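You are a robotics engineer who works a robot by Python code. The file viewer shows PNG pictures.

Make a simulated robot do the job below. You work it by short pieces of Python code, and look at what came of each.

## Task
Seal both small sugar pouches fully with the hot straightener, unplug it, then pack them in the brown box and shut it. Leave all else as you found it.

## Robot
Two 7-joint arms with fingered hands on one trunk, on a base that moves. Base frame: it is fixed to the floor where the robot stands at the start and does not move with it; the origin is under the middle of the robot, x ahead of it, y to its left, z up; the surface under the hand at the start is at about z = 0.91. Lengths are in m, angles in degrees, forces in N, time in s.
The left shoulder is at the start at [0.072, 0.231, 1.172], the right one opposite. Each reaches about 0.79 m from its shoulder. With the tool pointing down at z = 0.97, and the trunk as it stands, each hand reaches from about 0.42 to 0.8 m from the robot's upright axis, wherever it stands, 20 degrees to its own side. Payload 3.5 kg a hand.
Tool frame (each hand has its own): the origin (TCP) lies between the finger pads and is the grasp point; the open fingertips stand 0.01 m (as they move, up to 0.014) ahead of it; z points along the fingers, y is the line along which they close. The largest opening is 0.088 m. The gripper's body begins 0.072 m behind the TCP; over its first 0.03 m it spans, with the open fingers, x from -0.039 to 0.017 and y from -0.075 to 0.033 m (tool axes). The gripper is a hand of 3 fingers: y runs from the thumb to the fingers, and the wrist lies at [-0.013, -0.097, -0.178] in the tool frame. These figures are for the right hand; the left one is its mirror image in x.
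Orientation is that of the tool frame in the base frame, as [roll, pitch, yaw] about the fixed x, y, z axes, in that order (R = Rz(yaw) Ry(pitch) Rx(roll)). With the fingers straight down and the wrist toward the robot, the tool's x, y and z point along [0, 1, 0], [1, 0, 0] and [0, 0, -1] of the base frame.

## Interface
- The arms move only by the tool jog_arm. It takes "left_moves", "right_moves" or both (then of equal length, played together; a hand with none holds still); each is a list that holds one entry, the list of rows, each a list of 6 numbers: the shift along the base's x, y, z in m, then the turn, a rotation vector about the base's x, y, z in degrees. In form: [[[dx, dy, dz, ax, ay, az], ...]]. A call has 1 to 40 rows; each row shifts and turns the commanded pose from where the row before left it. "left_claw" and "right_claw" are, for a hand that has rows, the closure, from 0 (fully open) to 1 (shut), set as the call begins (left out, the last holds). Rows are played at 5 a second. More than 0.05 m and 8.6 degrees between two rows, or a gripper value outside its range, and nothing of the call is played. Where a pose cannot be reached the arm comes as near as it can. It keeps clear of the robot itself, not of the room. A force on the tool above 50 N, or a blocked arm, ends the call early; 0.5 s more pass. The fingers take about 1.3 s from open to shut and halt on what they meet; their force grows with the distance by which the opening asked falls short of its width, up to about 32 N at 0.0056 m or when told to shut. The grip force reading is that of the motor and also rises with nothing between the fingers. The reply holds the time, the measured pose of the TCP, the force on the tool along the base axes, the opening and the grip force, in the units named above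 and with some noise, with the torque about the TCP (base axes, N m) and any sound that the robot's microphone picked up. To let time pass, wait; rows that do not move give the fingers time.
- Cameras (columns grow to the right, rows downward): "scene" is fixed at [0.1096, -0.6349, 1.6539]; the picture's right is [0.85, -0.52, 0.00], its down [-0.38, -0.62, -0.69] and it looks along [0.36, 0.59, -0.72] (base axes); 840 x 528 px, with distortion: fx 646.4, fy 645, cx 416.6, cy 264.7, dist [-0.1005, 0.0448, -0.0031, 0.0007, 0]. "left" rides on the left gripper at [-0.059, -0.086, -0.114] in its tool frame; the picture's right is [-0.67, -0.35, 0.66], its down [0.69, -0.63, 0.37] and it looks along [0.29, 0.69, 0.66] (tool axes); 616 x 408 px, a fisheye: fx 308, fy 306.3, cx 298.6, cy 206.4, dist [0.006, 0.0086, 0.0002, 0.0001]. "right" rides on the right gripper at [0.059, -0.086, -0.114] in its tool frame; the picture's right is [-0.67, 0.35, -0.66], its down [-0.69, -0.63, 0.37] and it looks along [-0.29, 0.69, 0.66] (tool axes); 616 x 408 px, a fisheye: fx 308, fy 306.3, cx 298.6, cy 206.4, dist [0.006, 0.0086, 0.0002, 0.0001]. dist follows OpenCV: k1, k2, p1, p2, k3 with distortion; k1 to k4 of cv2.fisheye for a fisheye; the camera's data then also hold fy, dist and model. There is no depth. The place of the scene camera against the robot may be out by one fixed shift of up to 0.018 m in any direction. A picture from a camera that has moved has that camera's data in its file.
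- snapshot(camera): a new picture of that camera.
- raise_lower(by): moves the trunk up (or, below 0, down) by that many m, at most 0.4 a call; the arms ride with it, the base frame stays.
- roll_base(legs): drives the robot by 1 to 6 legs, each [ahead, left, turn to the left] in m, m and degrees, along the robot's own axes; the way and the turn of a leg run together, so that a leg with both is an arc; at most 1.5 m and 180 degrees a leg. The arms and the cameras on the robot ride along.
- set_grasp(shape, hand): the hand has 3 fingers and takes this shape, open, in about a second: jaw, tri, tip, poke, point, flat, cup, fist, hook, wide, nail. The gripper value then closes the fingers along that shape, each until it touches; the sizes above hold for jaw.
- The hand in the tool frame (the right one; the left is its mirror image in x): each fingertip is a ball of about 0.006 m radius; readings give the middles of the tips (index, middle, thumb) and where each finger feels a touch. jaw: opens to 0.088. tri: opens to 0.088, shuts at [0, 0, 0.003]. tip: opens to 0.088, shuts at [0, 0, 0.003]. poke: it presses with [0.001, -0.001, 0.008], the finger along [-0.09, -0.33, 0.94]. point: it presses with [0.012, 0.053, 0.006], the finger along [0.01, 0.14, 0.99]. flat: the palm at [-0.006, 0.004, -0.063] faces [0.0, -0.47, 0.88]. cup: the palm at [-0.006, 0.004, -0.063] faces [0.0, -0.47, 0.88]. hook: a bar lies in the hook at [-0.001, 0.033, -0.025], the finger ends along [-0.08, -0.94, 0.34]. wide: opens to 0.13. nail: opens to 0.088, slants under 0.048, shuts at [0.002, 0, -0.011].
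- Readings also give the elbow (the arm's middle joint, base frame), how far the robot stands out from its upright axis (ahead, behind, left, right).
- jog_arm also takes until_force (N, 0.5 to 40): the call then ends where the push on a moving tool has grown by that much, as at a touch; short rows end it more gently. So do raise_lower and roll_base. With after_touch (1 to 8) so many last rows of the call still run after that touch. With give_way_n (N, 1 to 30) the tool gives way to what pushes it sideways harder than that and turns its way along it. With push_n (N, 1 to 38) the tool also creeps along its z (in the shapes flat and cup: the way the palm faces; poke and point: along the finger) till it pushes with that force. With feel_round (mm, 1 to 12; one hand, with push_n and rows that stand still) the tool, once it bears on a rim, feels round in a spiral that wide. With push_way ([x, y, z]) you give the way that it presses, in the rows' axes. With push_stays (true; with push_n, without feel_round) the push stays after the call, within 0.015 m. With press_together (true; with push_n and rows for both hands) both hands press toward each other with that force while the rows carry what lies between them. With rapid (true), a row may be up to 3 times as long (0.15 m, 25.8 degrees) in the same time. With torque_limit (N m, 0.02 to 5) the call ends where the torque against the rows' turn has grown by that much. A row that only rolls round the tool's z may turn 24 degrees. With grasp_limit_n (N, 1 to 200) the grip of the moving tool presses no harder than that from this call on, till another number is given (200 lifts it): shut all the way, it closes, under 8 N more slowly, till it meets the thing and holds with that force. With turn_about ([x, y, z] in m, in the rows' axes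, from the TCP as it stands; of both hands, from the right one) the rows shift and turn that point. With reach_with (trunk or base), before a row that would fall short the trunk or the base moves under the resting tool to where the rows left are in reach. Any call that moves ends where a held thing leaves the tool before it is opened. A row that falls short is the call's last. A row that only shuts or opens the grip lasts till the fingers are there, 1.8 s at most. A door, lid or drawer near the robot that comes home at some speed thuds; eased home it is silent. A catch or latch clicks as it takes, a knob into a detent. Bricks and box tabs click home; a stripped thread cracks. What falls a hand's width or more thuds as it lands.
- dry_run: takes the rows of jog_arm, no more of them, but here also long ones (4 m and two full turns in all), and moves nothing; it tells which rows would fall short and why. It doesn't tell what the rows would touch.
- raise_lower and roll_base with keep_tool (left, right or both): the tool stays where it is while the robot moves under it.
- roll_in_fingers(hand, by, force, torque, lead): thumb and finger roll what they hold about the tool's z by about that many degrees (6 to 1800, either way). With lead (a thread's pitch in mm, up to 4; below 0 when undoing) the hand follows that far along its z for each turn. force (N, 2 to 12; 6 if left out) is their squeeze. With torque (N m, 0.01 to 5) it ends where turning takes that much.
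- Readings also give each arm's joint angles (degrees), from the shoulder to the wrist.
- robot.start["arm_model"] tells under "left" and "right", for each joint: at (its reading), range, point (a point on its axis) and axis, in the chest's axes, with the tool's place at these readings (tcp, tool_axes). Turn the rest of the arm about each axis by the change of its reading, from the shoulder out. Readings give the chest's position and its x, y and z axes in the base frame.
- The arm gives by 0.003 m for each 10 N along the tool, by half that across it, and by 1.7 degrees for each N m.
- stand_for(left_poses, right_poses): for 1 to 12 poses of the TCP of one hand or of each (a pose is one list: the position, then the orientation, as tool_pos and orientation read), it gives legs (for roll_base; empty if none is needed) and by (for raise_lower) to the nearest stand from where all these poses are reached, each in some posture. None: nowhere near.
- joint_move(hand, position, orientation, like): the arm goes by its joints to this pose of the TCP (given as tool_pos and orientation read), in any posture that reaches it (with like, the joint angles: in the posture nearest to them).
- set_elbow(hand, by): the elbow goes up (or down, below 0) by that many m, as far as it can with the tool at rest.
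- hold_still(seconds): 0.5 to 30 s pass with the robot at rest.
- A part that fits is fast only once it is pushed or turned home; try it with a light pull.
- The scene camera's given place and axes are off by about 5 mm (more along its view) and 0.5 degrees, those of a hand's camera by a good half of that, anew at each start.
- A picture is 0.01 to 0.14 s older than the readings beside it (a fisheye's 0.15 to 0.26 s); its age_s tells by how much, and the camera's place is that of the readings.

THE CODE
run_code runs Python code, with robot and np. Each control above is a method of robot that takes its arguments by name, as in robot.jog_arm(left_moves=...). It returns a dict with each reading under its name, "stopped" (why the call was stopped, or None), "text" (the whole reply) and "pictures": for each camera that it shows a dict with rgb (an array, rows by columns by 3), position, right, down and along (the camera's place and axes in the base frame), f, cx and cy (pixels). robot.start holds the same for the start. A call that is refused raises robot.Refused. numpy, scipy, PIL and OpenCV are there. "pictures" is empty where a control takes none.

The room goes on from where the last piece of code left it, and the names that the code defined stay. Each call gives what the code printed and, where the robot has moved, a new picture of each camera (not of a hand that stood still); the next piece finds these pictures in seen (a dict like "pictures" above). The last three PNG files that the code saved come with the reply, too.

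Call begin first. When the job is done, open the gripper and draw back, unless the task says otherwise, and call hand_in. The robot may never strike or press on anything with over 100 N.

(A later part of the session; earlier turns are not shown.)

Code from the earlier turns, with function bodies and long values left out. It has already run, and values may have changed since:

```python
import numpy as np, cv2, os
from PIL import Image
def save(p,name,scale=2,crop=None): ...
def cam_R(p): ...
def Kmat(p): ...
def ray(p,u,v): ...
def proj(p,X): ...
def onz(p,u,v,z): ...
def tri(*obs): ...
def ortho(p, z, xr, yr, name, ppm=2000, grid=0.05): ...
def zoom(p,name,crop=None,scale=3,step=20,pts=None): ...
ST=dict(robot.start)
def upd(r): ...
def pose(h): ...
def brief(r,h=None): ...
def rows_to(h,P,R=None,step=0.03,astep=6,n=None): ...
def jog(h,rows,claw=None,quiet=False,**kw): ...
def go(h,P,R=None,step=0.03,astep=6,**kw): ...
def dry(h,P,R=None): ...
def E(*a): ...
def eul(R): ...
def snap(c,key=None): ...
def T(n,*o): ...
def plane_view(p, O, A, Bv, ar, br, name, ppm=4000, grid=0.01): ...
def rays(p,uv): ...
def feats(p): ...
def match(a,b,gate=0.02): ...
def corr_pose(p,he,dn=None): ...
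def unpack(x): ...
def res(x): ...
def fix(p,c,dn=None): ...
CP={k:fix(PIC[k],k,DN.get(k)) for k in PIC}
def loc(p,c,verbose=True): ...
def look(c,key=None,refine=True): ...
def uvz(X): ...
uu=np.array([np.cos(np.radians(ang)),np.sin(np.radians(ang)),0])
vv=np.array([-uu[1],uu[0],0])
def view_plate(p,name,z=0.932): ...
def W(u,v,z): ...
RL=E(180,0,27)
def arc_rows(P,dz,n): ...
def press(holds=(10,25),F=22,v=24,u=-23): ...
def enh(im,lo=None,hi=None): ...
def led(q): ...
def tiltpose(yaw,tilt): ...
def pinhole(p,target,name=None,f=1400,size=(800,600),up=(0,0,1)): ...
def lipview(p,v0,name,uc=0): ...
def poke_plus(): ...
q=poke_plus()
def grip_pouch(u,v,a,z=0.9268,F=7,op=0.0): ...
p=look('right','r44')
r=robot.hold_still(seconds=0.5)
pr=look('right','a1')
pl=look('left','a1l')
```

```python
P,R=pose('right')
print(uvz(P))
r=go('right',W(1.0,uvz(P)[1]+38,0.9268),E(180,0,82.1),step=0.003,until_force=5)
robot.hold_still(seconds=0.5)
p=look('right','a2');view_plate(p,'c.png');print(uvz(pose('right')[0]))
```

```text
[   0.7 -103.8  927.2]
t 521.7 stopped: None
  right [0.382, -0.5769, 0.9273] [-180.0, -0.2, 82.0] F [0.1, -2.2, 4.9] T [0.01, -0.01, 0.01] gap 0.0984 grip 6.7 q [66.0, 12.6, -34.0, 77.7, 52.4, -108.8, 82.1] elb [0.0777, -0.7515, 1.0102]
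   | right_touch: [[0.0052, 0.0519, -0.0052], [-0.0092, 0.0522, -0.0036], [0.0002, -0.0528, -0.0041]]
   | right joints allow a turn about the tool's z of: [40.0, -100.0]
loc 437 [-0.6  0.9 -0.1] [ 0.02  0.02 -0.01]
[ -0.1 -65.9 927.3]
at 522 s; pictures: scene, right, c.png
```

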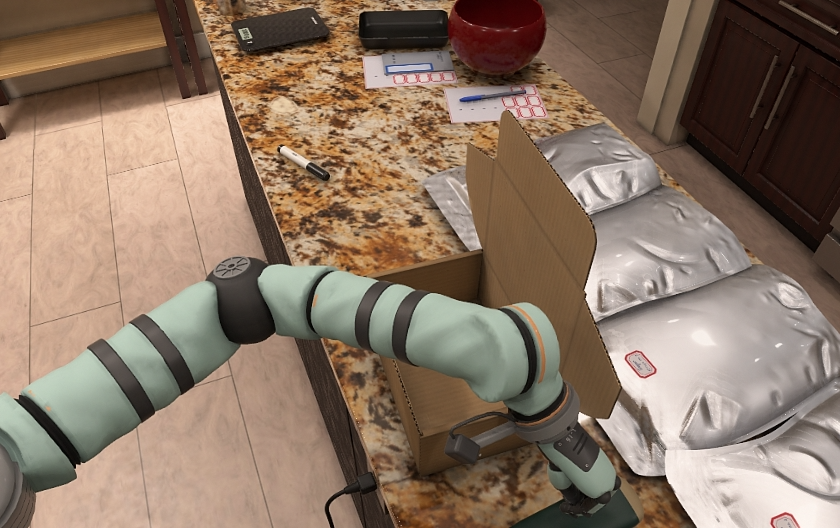

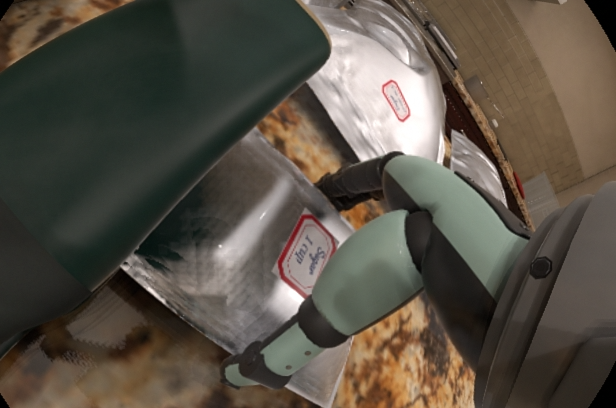

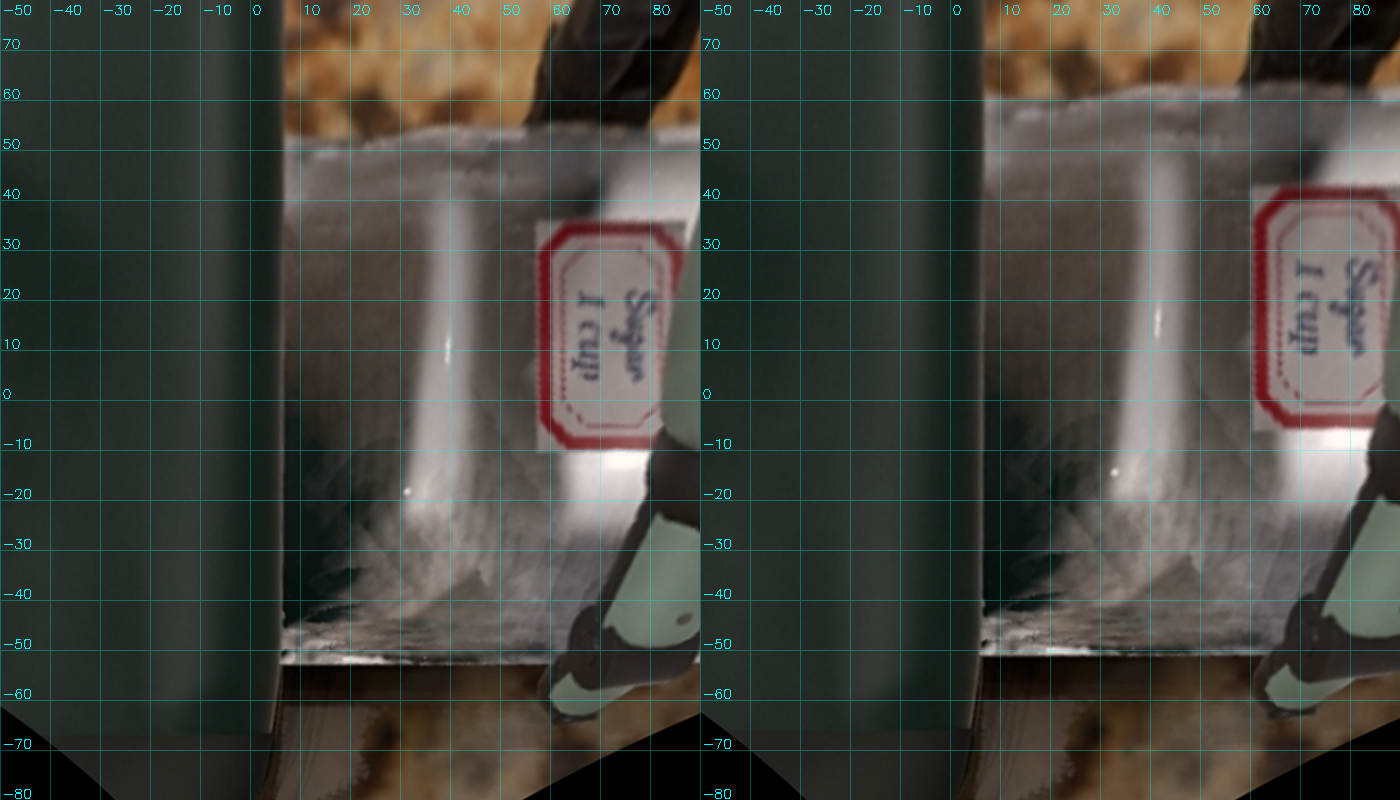

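```python
r=go('right',W(1.0,-64,0.9268),E(180,0,82.1),step=0.002,until_force=5)
t0=ST['clock']
out=press(holds=(25,),F=24,v=27,u=-20)
print(ST['clock']-t0)
zoom(out[0],'a.png',scale=2,step=40)
```

```text
t 523.0 stopped: None
  right [0.3851, -0.5759, 0.9274] [-180.0, -0.2, 82.1] F [-1.2, -1.6, 3.6] T [0.03, -0.03, 0.01] gap 0.0978 grip 7.0 q [66.4, 12.3, -34.1, 77.0, 52.2, -108.4, 81.9] elb [0.078, -0.7481, 1.0137]
   | right_touch: [[0.0038, 0.0519, -0.0054], [-0.0089, 0.0509, -0.0045], [0.0004, -0.0543, -0.0045]]
   | right joints allow a turn about the tool's z of: [40.0, -100.0]
['heard: click']
t 528.1 stopped: stopped in row 8 (left hand): the force on the tool changed by as much as was asked; the commanded pose now lies on the row's line, as far along as the tool got
  left [0.3815, -0.485, 0.9571] [-179.8, 0.3, 27.1] F [-1.1, -1.2, 3.5] T [-0.02, 0.04, 0.0] gap 0.0001 grip 31.8 q [76.2, 44.5, -55.0, 81.1, 101.8, -71.6, 13.3] elb [0.1697, -0.1698, 1.1093]
   | left_touch: [[-0.0051, -0.0016, -0.0009], -, -]
   | right_touch: [[0.0043, 0.0516, -0.0046], [-0.0089, 0.0501, -0.0036], [0.0002, -0.0536, -0.0043]]
   | left joints allow a turn about the tool's z of: [60.0, -40.0]
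   | stopped in row 8 (left hand): the force on the tool changed by as much as was asked; the commanded pose now lies on the row's line, as far along as the tool got
touch [-13.3  25.  957.1]
t 533.2 stopped: None
  left [0.383, -0.4865, 0.9532] [180.0, 0.2, 27.2] F [3.2, -2.6, 23.0] T [0.15, 0.18, 0.02] gap 0.0001 grip 32.0 q [75.8, 43.9, -55.0, 80.2, 101.3, -71.0, 12.7] elb [0.1686, -0.1708, 1.1058]
   | left_mean force: [4.81, -3.36, 22.27]
   | left_touch: [[-0.0062, -0.0084, -0.0002], [0.0057, -0.0042, -0.0007], -]
   | right_mean force: [0.95, -0.72, 2.21]
   | right_touch: [[0.0052, 0.0522, -0.0049], [-0.0093, 0.0521, -0.0035], [-0.0006, -0.0529, -0.0043]]
   | left joints allow a turn about the tool's z of: [60.0, -50.0]
pressed [-11.6  23.7 953.2]
t 535.9 stopped: None
  left [0.3732, -0.4821, 1.0044] [-179.9, 0.2, 27.2] F [-0.5, 0.9, -0.6] T [0.02, 0.0, -0.01] gap 0.0001 grip 31.9 q [80.5, 47.4, -54.1, 84.5, 106.2, -76.3, 18.1] elb [0.1696, -0.1615, 1.1328]
   | right_touch: [[0.0045, 0.0514, -0.0047], [-0.0089, 0.0513, -0.0031], [0.0004, -0.0541, -0.004]]
   | left joints allow a turn about the tool's z of: [70.0, -50.0]
12.899999999999977
at 536 s; pictures: scene, left, a.png
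```

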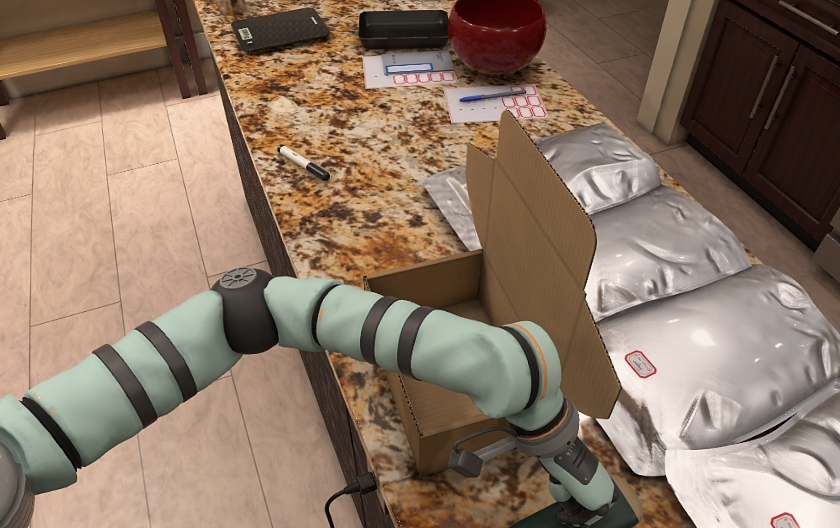

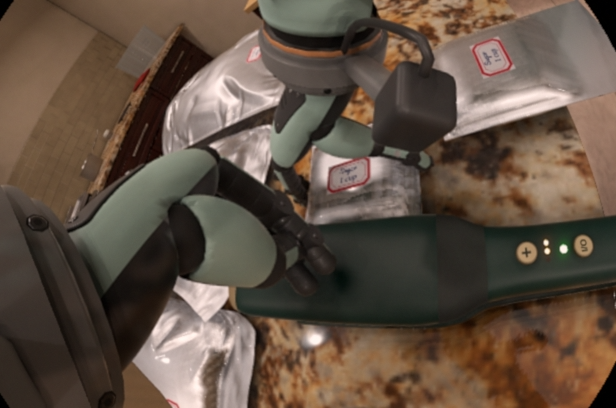

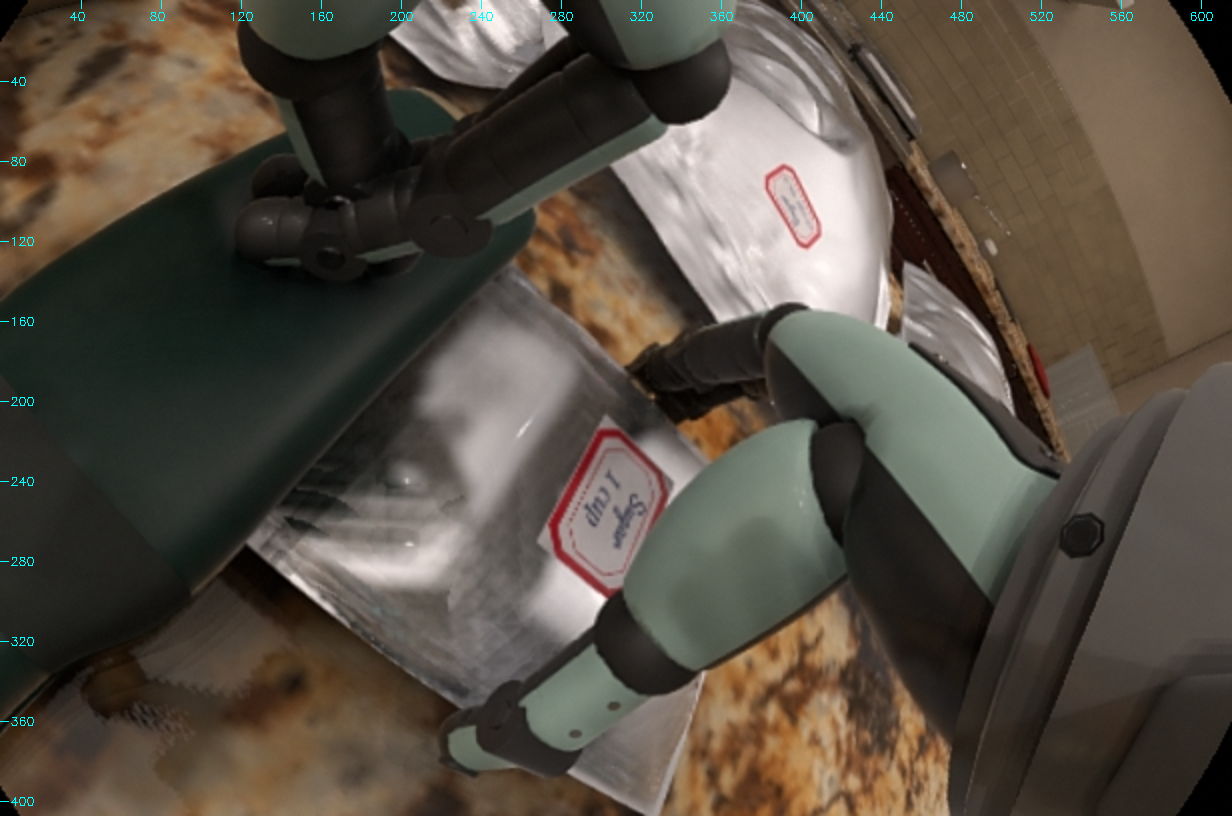

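```python
r=go('right',W(1.0,-104,0.9268),E(180,0,82.1),step=0.003)
robot.hold_still(seconds=0.5)
p=look('right','a3');lipview(p,-0.003,'c.png');lipview(CP['a1'],-0.003,'b.png');print(uvz(pose('right')[0]))
```

```text
t 539.2 stopped: None
  right [0.3772, -0.6129, 0.9279] [179.8, -0.1, 82.1] F [0.1, 1.3, 3.6] T [0.02, 0.04, 0.0] gap 0.0982 grip 7.1 q [62.7, 17.0, -31.8, 82.9, 54.0, -109.4, 79.7] elb [0.0655, -0.7764, 1.0016]
   | right_touch: [[0.0059, 0.0505, -0.0049], [-0.0076, 0.0509, -0.0036], [0.0006, -0.0537, -0.0051]]
   | right joints allow a turn about the tool's z of: [50.0, -100.0]
loc 714 [ 0.4  1.2 -1. ] [-0.08 -0.    0.03]
[   0.1 -102.3  927.9]
at 540 s; pictures: scene, right, c.png, b.png
```

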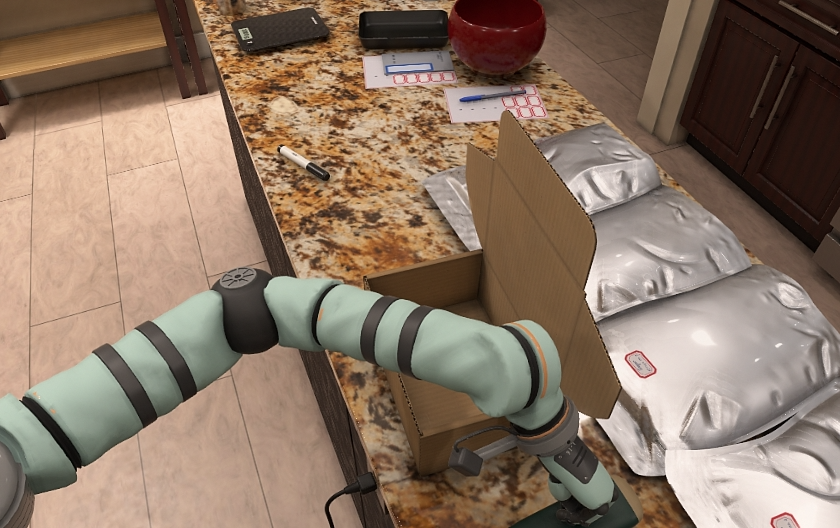

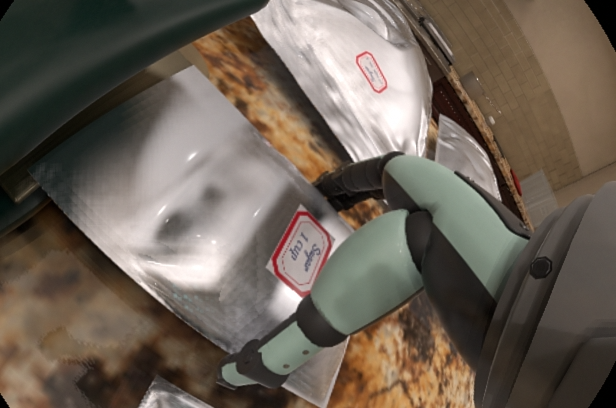

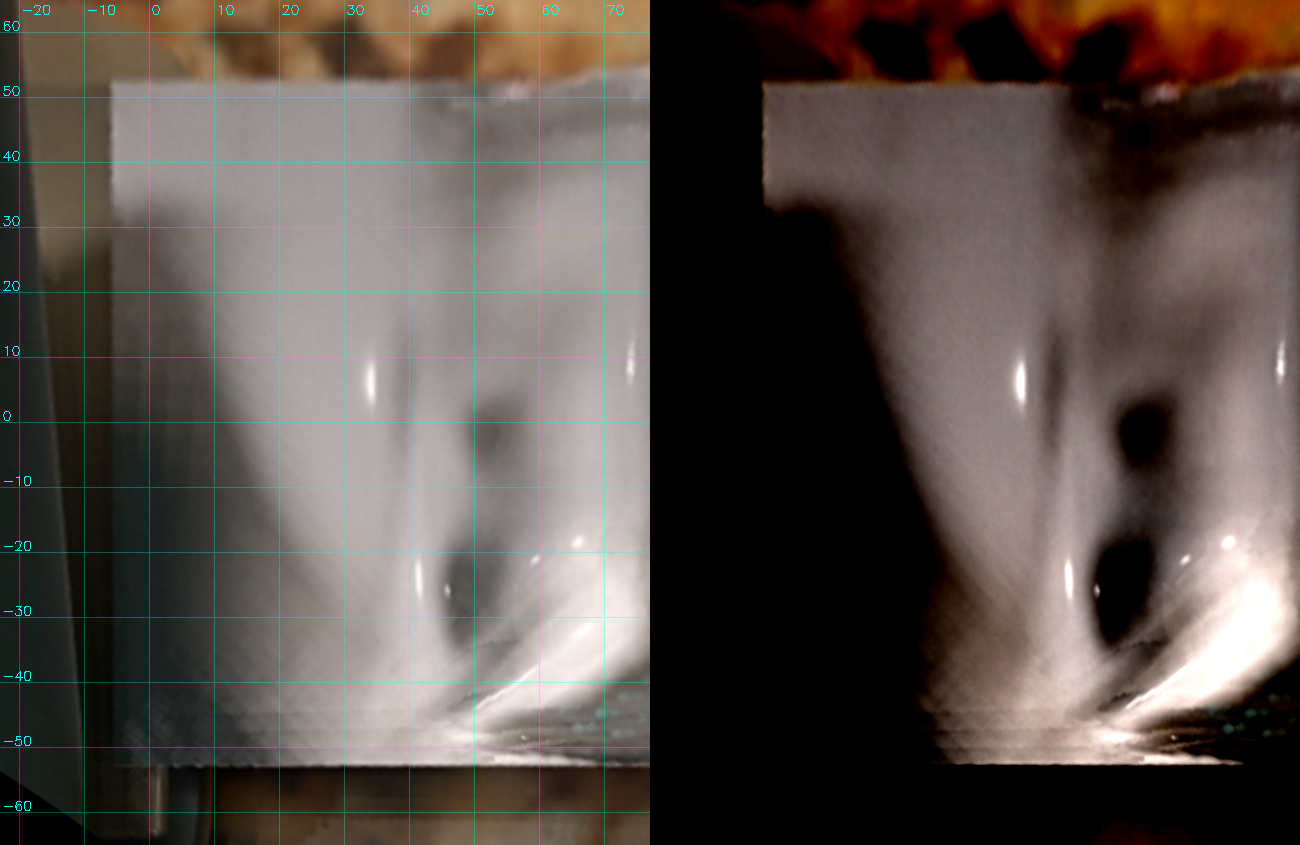

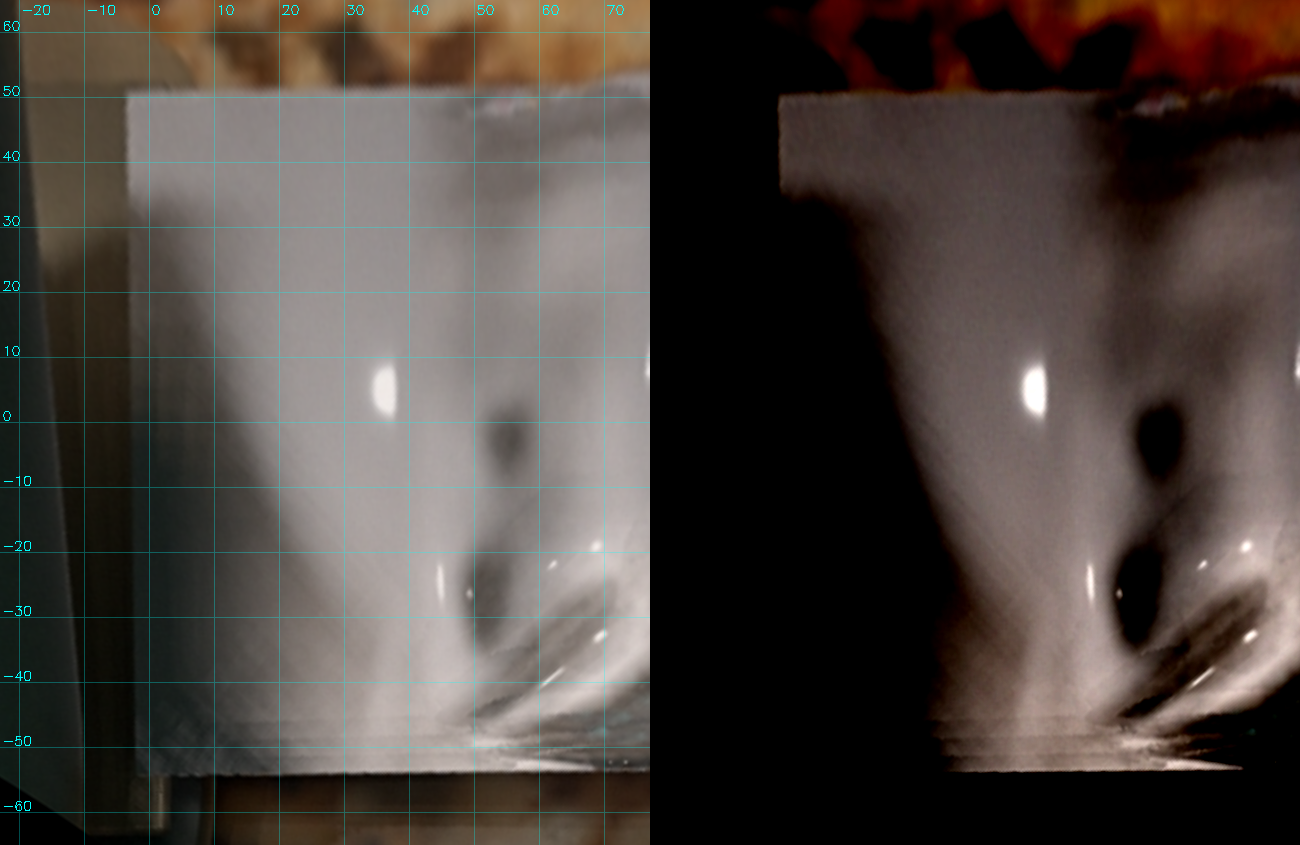

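```python
r=go('right',W(36,-104,0.9268),E(180,0,82.1),step=0.003,until_force=4,quiet=True);print(r['stopped'])
r=go('right',W(36,-77,0.9268),E(180,0,82.1),step=0.003,until_force=4)
robot.hold_still(seconds=0.5)
p=look('right','a4');plane_view(p,W(0,0,0.932),-vv,uu,(-0.05,0.12),(-0.08,0.14),'c.png',ppm=4000);print(uvz(pose('right')[0]))
```

```text
stopped in row 7 (right hand): the force on the tool changed by as much as was asked; the commanded pose now lies on the row's line, as far along as the tool got
t 544.4 stopped: None
  right [0.4149, -0.5939, 0.9263] [-179.5, 0.1, 82.0] F [-2.5, -2.2, 3.4] T [0.06, -0.09, -0.04] gap 0.0986 grip 6.9 q [69.9, 12.9, -33.1, 67.6, 51.0, -100.6, 74.5] elb [0.0859, -0.7478, 1.0303]
   | right_touch: [[0.0044, 0.0514, -0.0056], [-0.0088, 0.0511, -0.0047], [-0.0013, -0.0535, -0.0046]]
   | right joints allow a turn about the tool's z of: [30.0, -80.0]
loc 233 [-0.1  0.9 -1. ] [-0.03  0.02  0.01]
[ 34.8 -78.3 926.3]
at 545 s; pictures: scene, right, c.png
```

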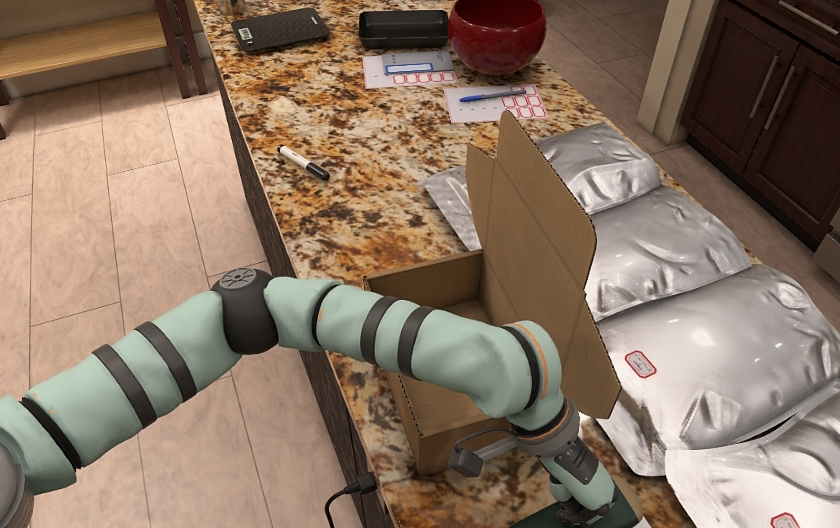

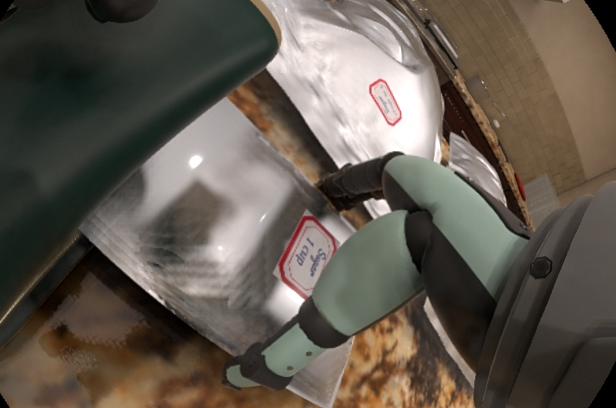

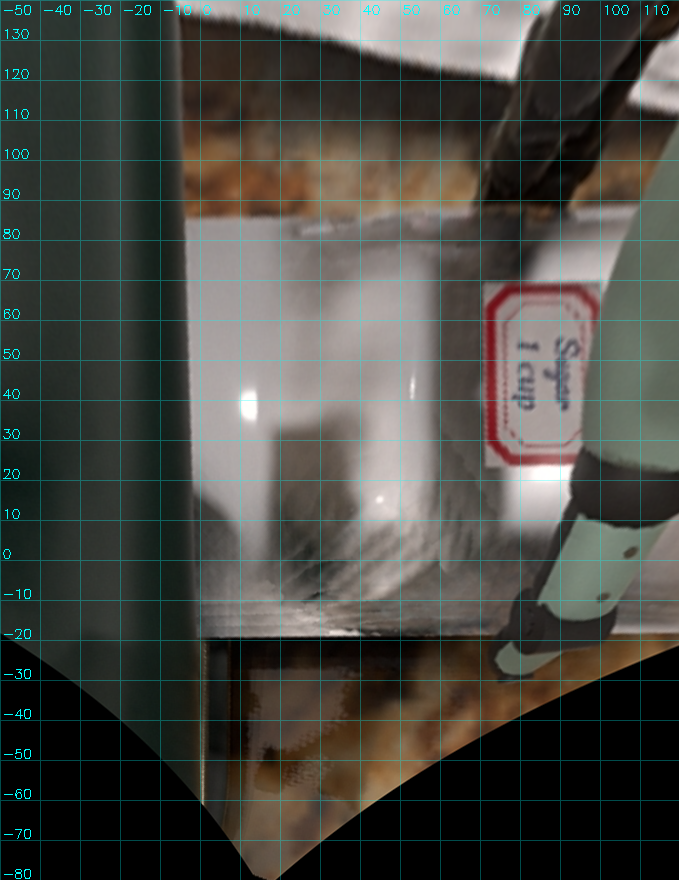

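```python
r=go('left',W(8,27,1.01),RL,step=0.01,quiet=True)
out=press(holds=(25,),F=24,v=27,u=8)
r=go('right',W(36,-104,0.9268),E(180,0,82.1),step=0.003,quiet=True)
r=go('right',W(1,-104,0.9268),E(180,0,82.1),step=0.003)
robot.hold_still(seconds=0.5)
p=look('right','a5');lipview(p,-0.003,'c.png');print(uvz(pose('right')[0]))
```

```text
['heard: click']
t 550.9 stopped: stopped in row 10 (left hand): the force on the tool changed by as much as was asked; the commanded pose now lies on the row's line, as far along as the tool got
  left [0.4094, -0.4884, 0.9548] [180.0, 0.1, 27.0] F [0.7, -0.2, 4.1] T [0.0, 0.07, -0.04] gap 0.0001 grip 32.2 q [77.4, 40.4, -53.7, 71.7, 103.1, -72.1, 7.0] elb [0.1739, -0.189, 1.1055]
   | left_touch: [[-0.0055, -0.0018, -0.0045], -, -]
   | right_touch: [[0.0049, 0.0506, -0.006], [-0.0089, 0.0516, -0.0046], [-0.0005, -0.054, -0.0046]]
   | left joints allow a turn about the tool's z of: [40.0, -50.0]
   | stopped in row 10 (left hand): the force on the tool changed by as much as was asked; the commanded pose now lies on the row's line, as far along as the tool got
touch [ 14.8  25.5 954.8]
t 556.2 stopped: None
  left [0.4094, -0.4896, 0.953] [179.9, 0.1, 27.2] F [3.5, -3.1, 25.2] T [0.15, 0.21, 0.03] gap 0.0001 grip 32.5 q [77.2, 39.9, -53.6, 70.8, 102.9, -71.8, 6.5] elb [0.1749, -0.1952, 1.1012]
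   | left_mean force: [4.03, -2.16, 22.77]
   | left_touch: [[-0.0071, -0.0083, 0.0011], [0.005, -0.0094, 0.0018], -]
   | right_mean force: [1.14, 0.12, 1.65]
   | right_touch: [[0.0049, 0.0514, -0.0051], [-0.0087, 0.0506, -0.0041], [0.0, -0.0536, -0.0046]]
   | left joints allow a turn about the tool's z of: [40.0, -50.0]
pressed [ 15.   24.3 953. ]
t 558.8 stopped: None
  left [0.402, -0.4849, 1.0062] [179.9, 0.0, 27.2] F [0.2, -0.2, -0.2] T [0.02, 0.0, -0.03] gap 0.0001 grip 32.5 q [81.6, 43.4, -52.7, 75.1, 107.3, -77.4, 12.1] elb [0.1767, -0.1819, 1.1349]
   | right_touch: [[0.0046, 0.0506, -0.0047], [-0.0083, 0.0503, -0.0041], [0.0, -0.054, -0.0043]]
   | left joints allow a turn about the tool's z of: [50.0, -50.0]
t 563.8 stopped: None
  right [0.3791, -0.6161, 0.9262] [179.9, -0.2, 82.1] F [3.0, 0.0, 5.3] T [-0.01, 0.0, 0.0] gap 0.0981 grip 7.0 q [62.3, 16.6, -30.9, 82.7, 53.3, -109.3, 78.9] elb [0.0673, -0.7792, 0.9993]
   | right_touch: [[0.0053, 0.0513, -0.0063], [-0.0088, 0.0523, -0.0033], [-0.0001, -0.0537, -0.0067]]
   | right joints allow a turn about the tool's z of: [70.0, -100.0]
loc 688 [-0.5  0.4 -0.9] [-0.01  0.04 -0.02]
[   2.4 -105.2  926.2]
at 564 s; pictures: scene, right, left, c.png
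```

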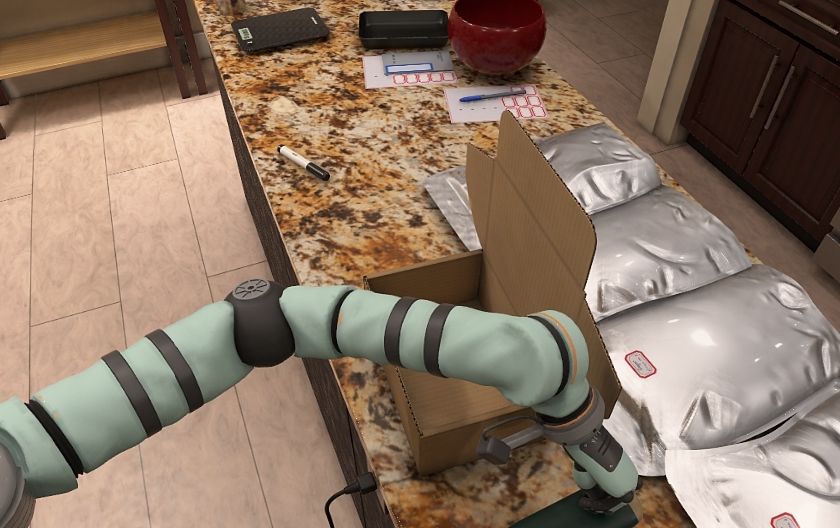

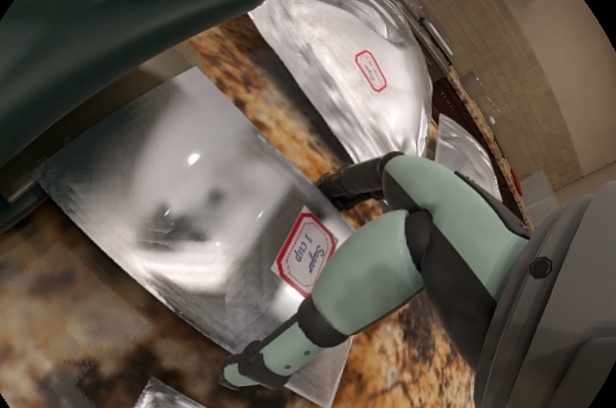

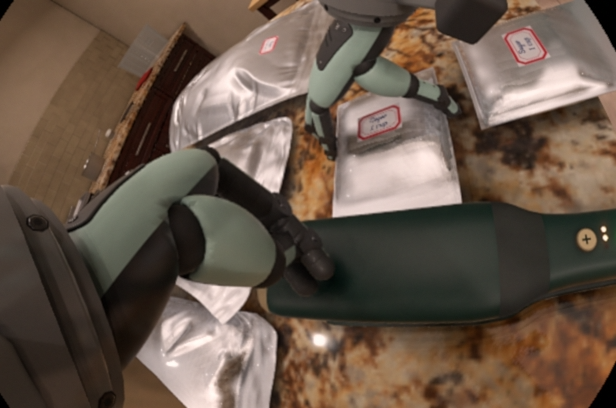

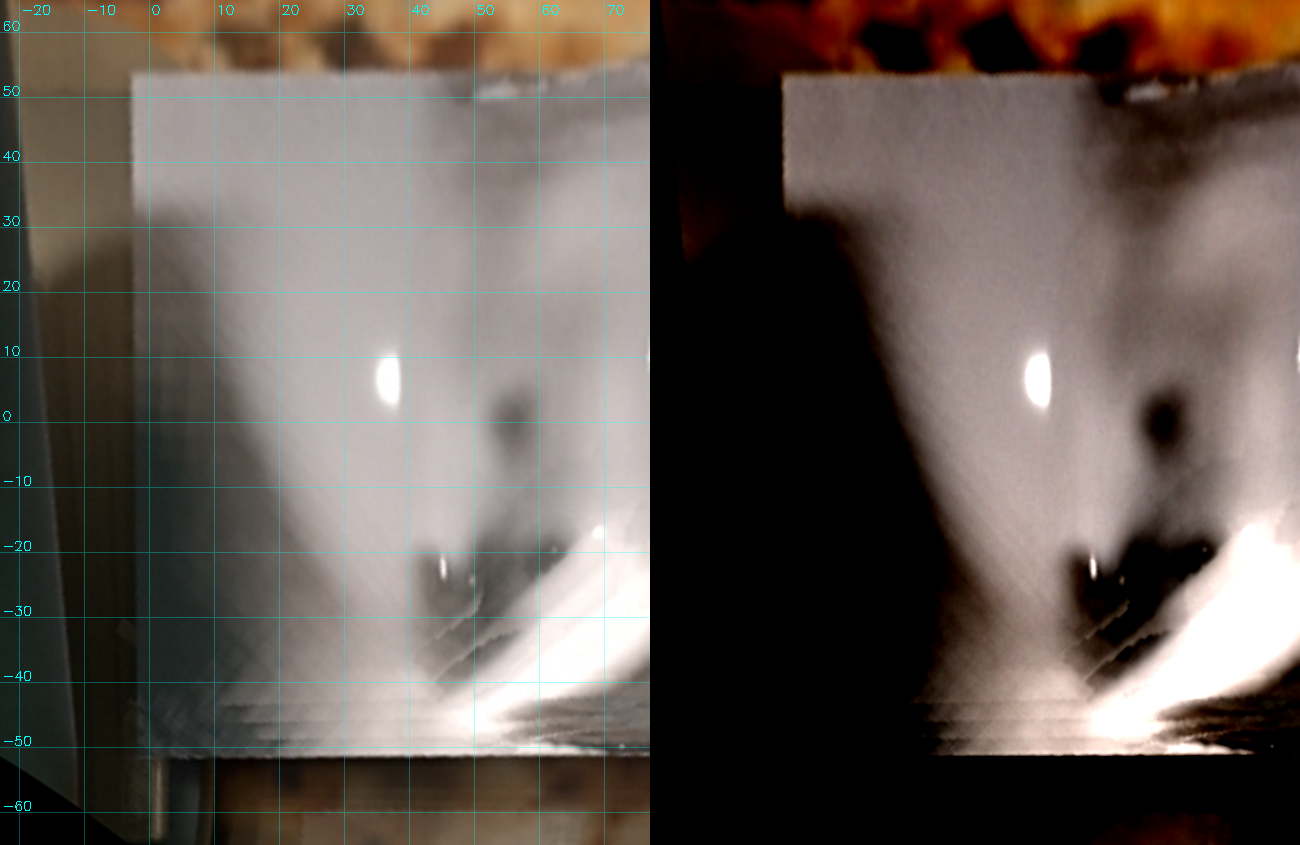

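```python
keys=[k for k in CP if k[0] in 'rlvtep']
ims=[]
for k in keys:
    im=np.array(Image.fromarray(CP[k]['rgb']).resize((231,153)))
    im=np.ascontiguousarray(im);cv2.putText(im,k,(5,18),0,0.6,(0,255,255),2);ims.append(im)
n=7
while len(ims)%n: ims.append(np.zeros_like(ims[0]))
M=np.vstack([np.hstack(ims[i:i+n]) for i in range(0,len(ims),n)])
Image.fromarray(M).save('a.png');print(M.shape)
```

```text
(1683, 1617, 3)
at 564 s; pictures: a.png
```

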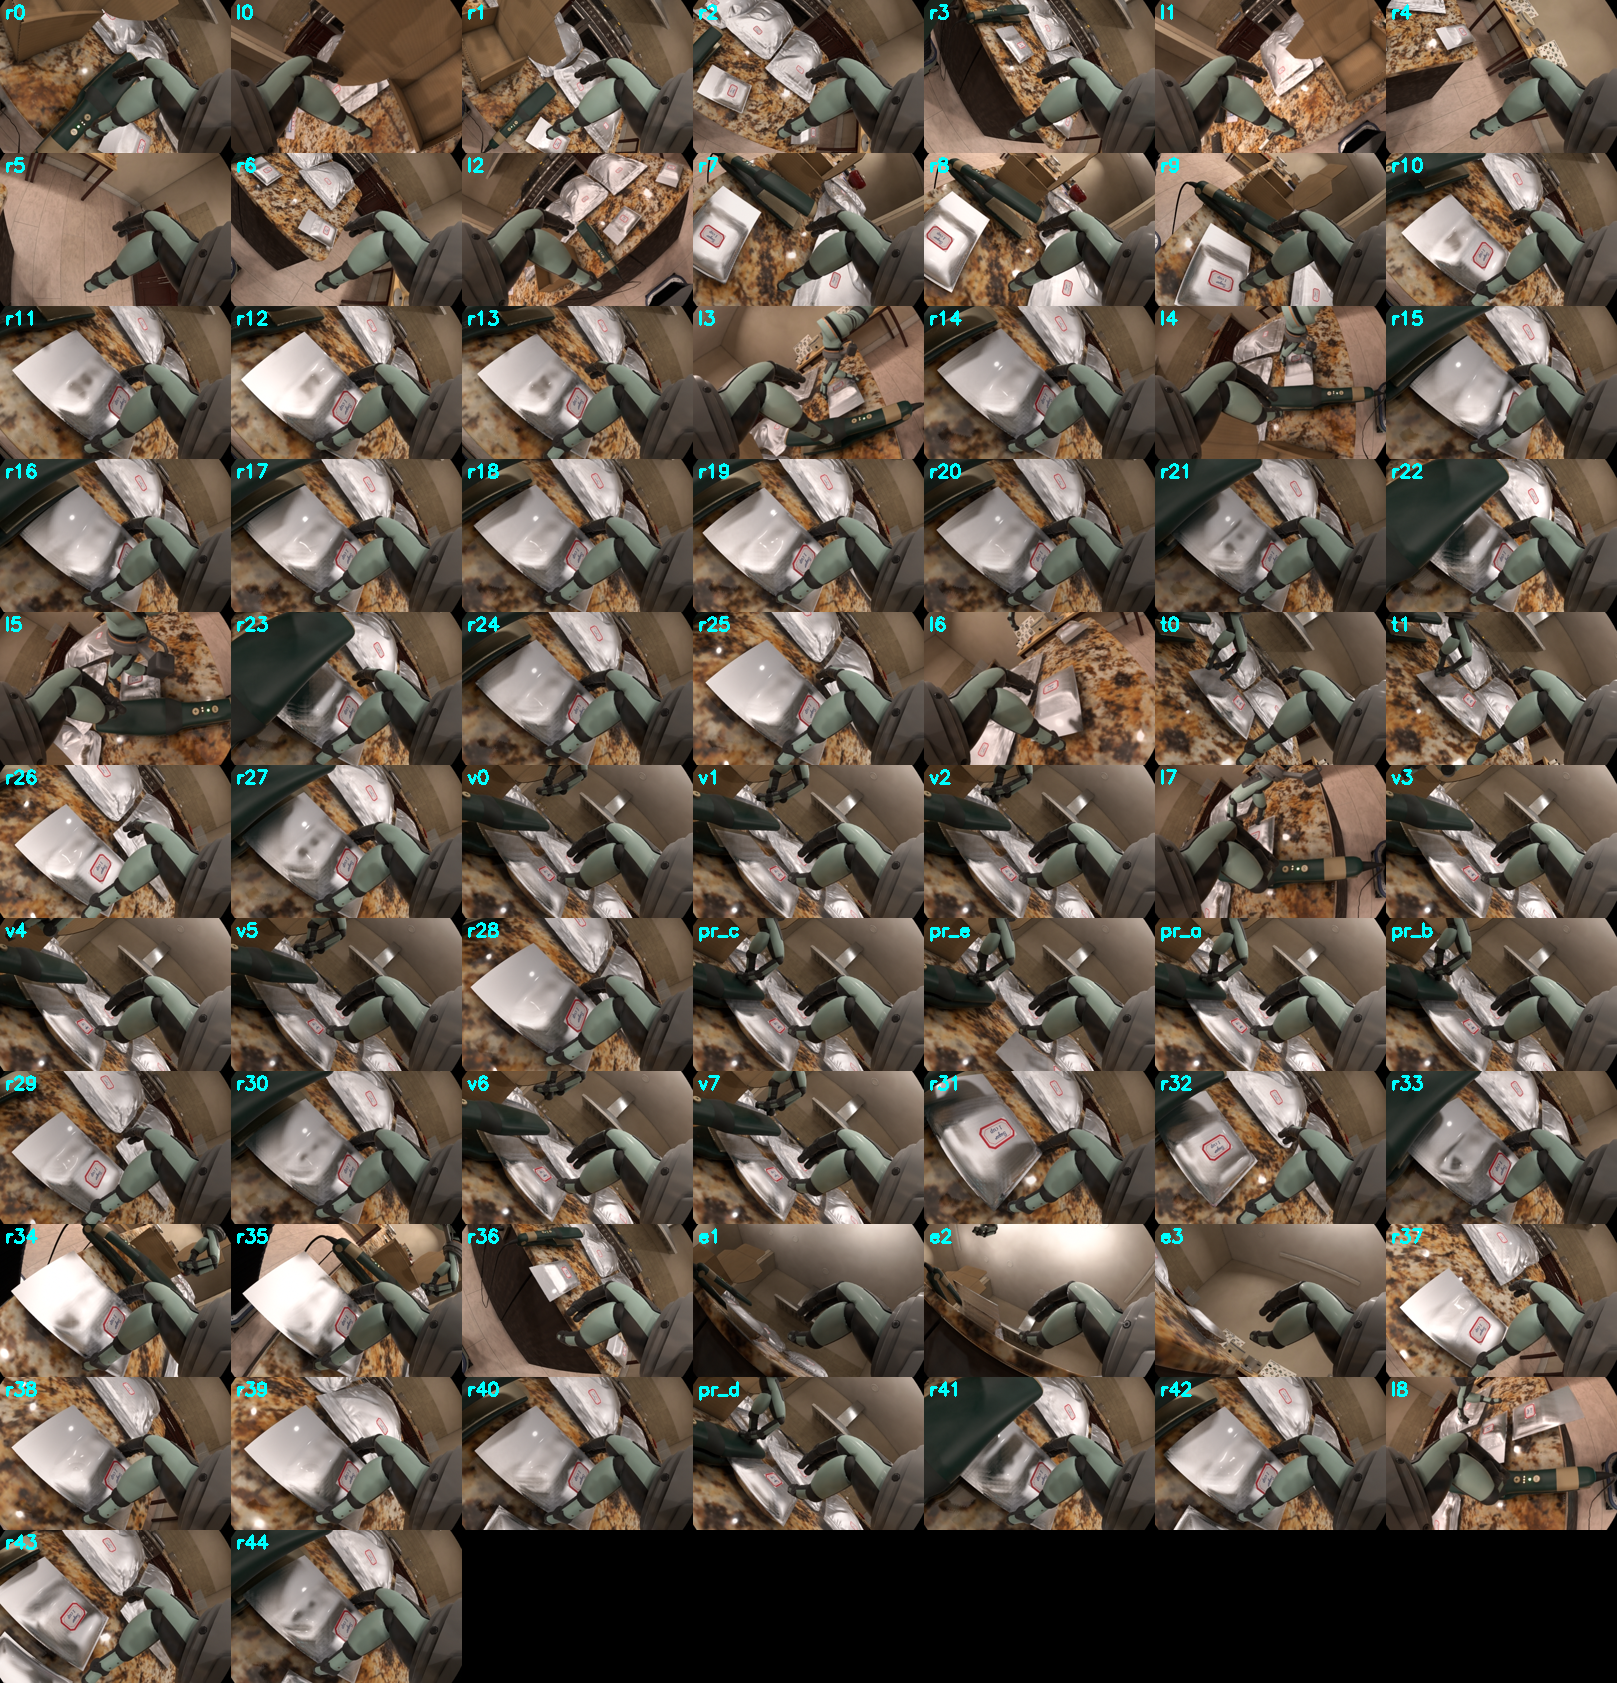

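```python
zoom(CP['r31'],'a.png',crop=(0,0,400,408),scale=3,step=40)
zoom(CP['r8'],'b.png',crop=(0,0,440,408),scale=3,step=40)
zoom(CP['r2'],'c.png',crop=(0,0,616,408),scale=2.5,step=40)
```

```text
at 564 s; pictures: a.png, b.png, c.png
```

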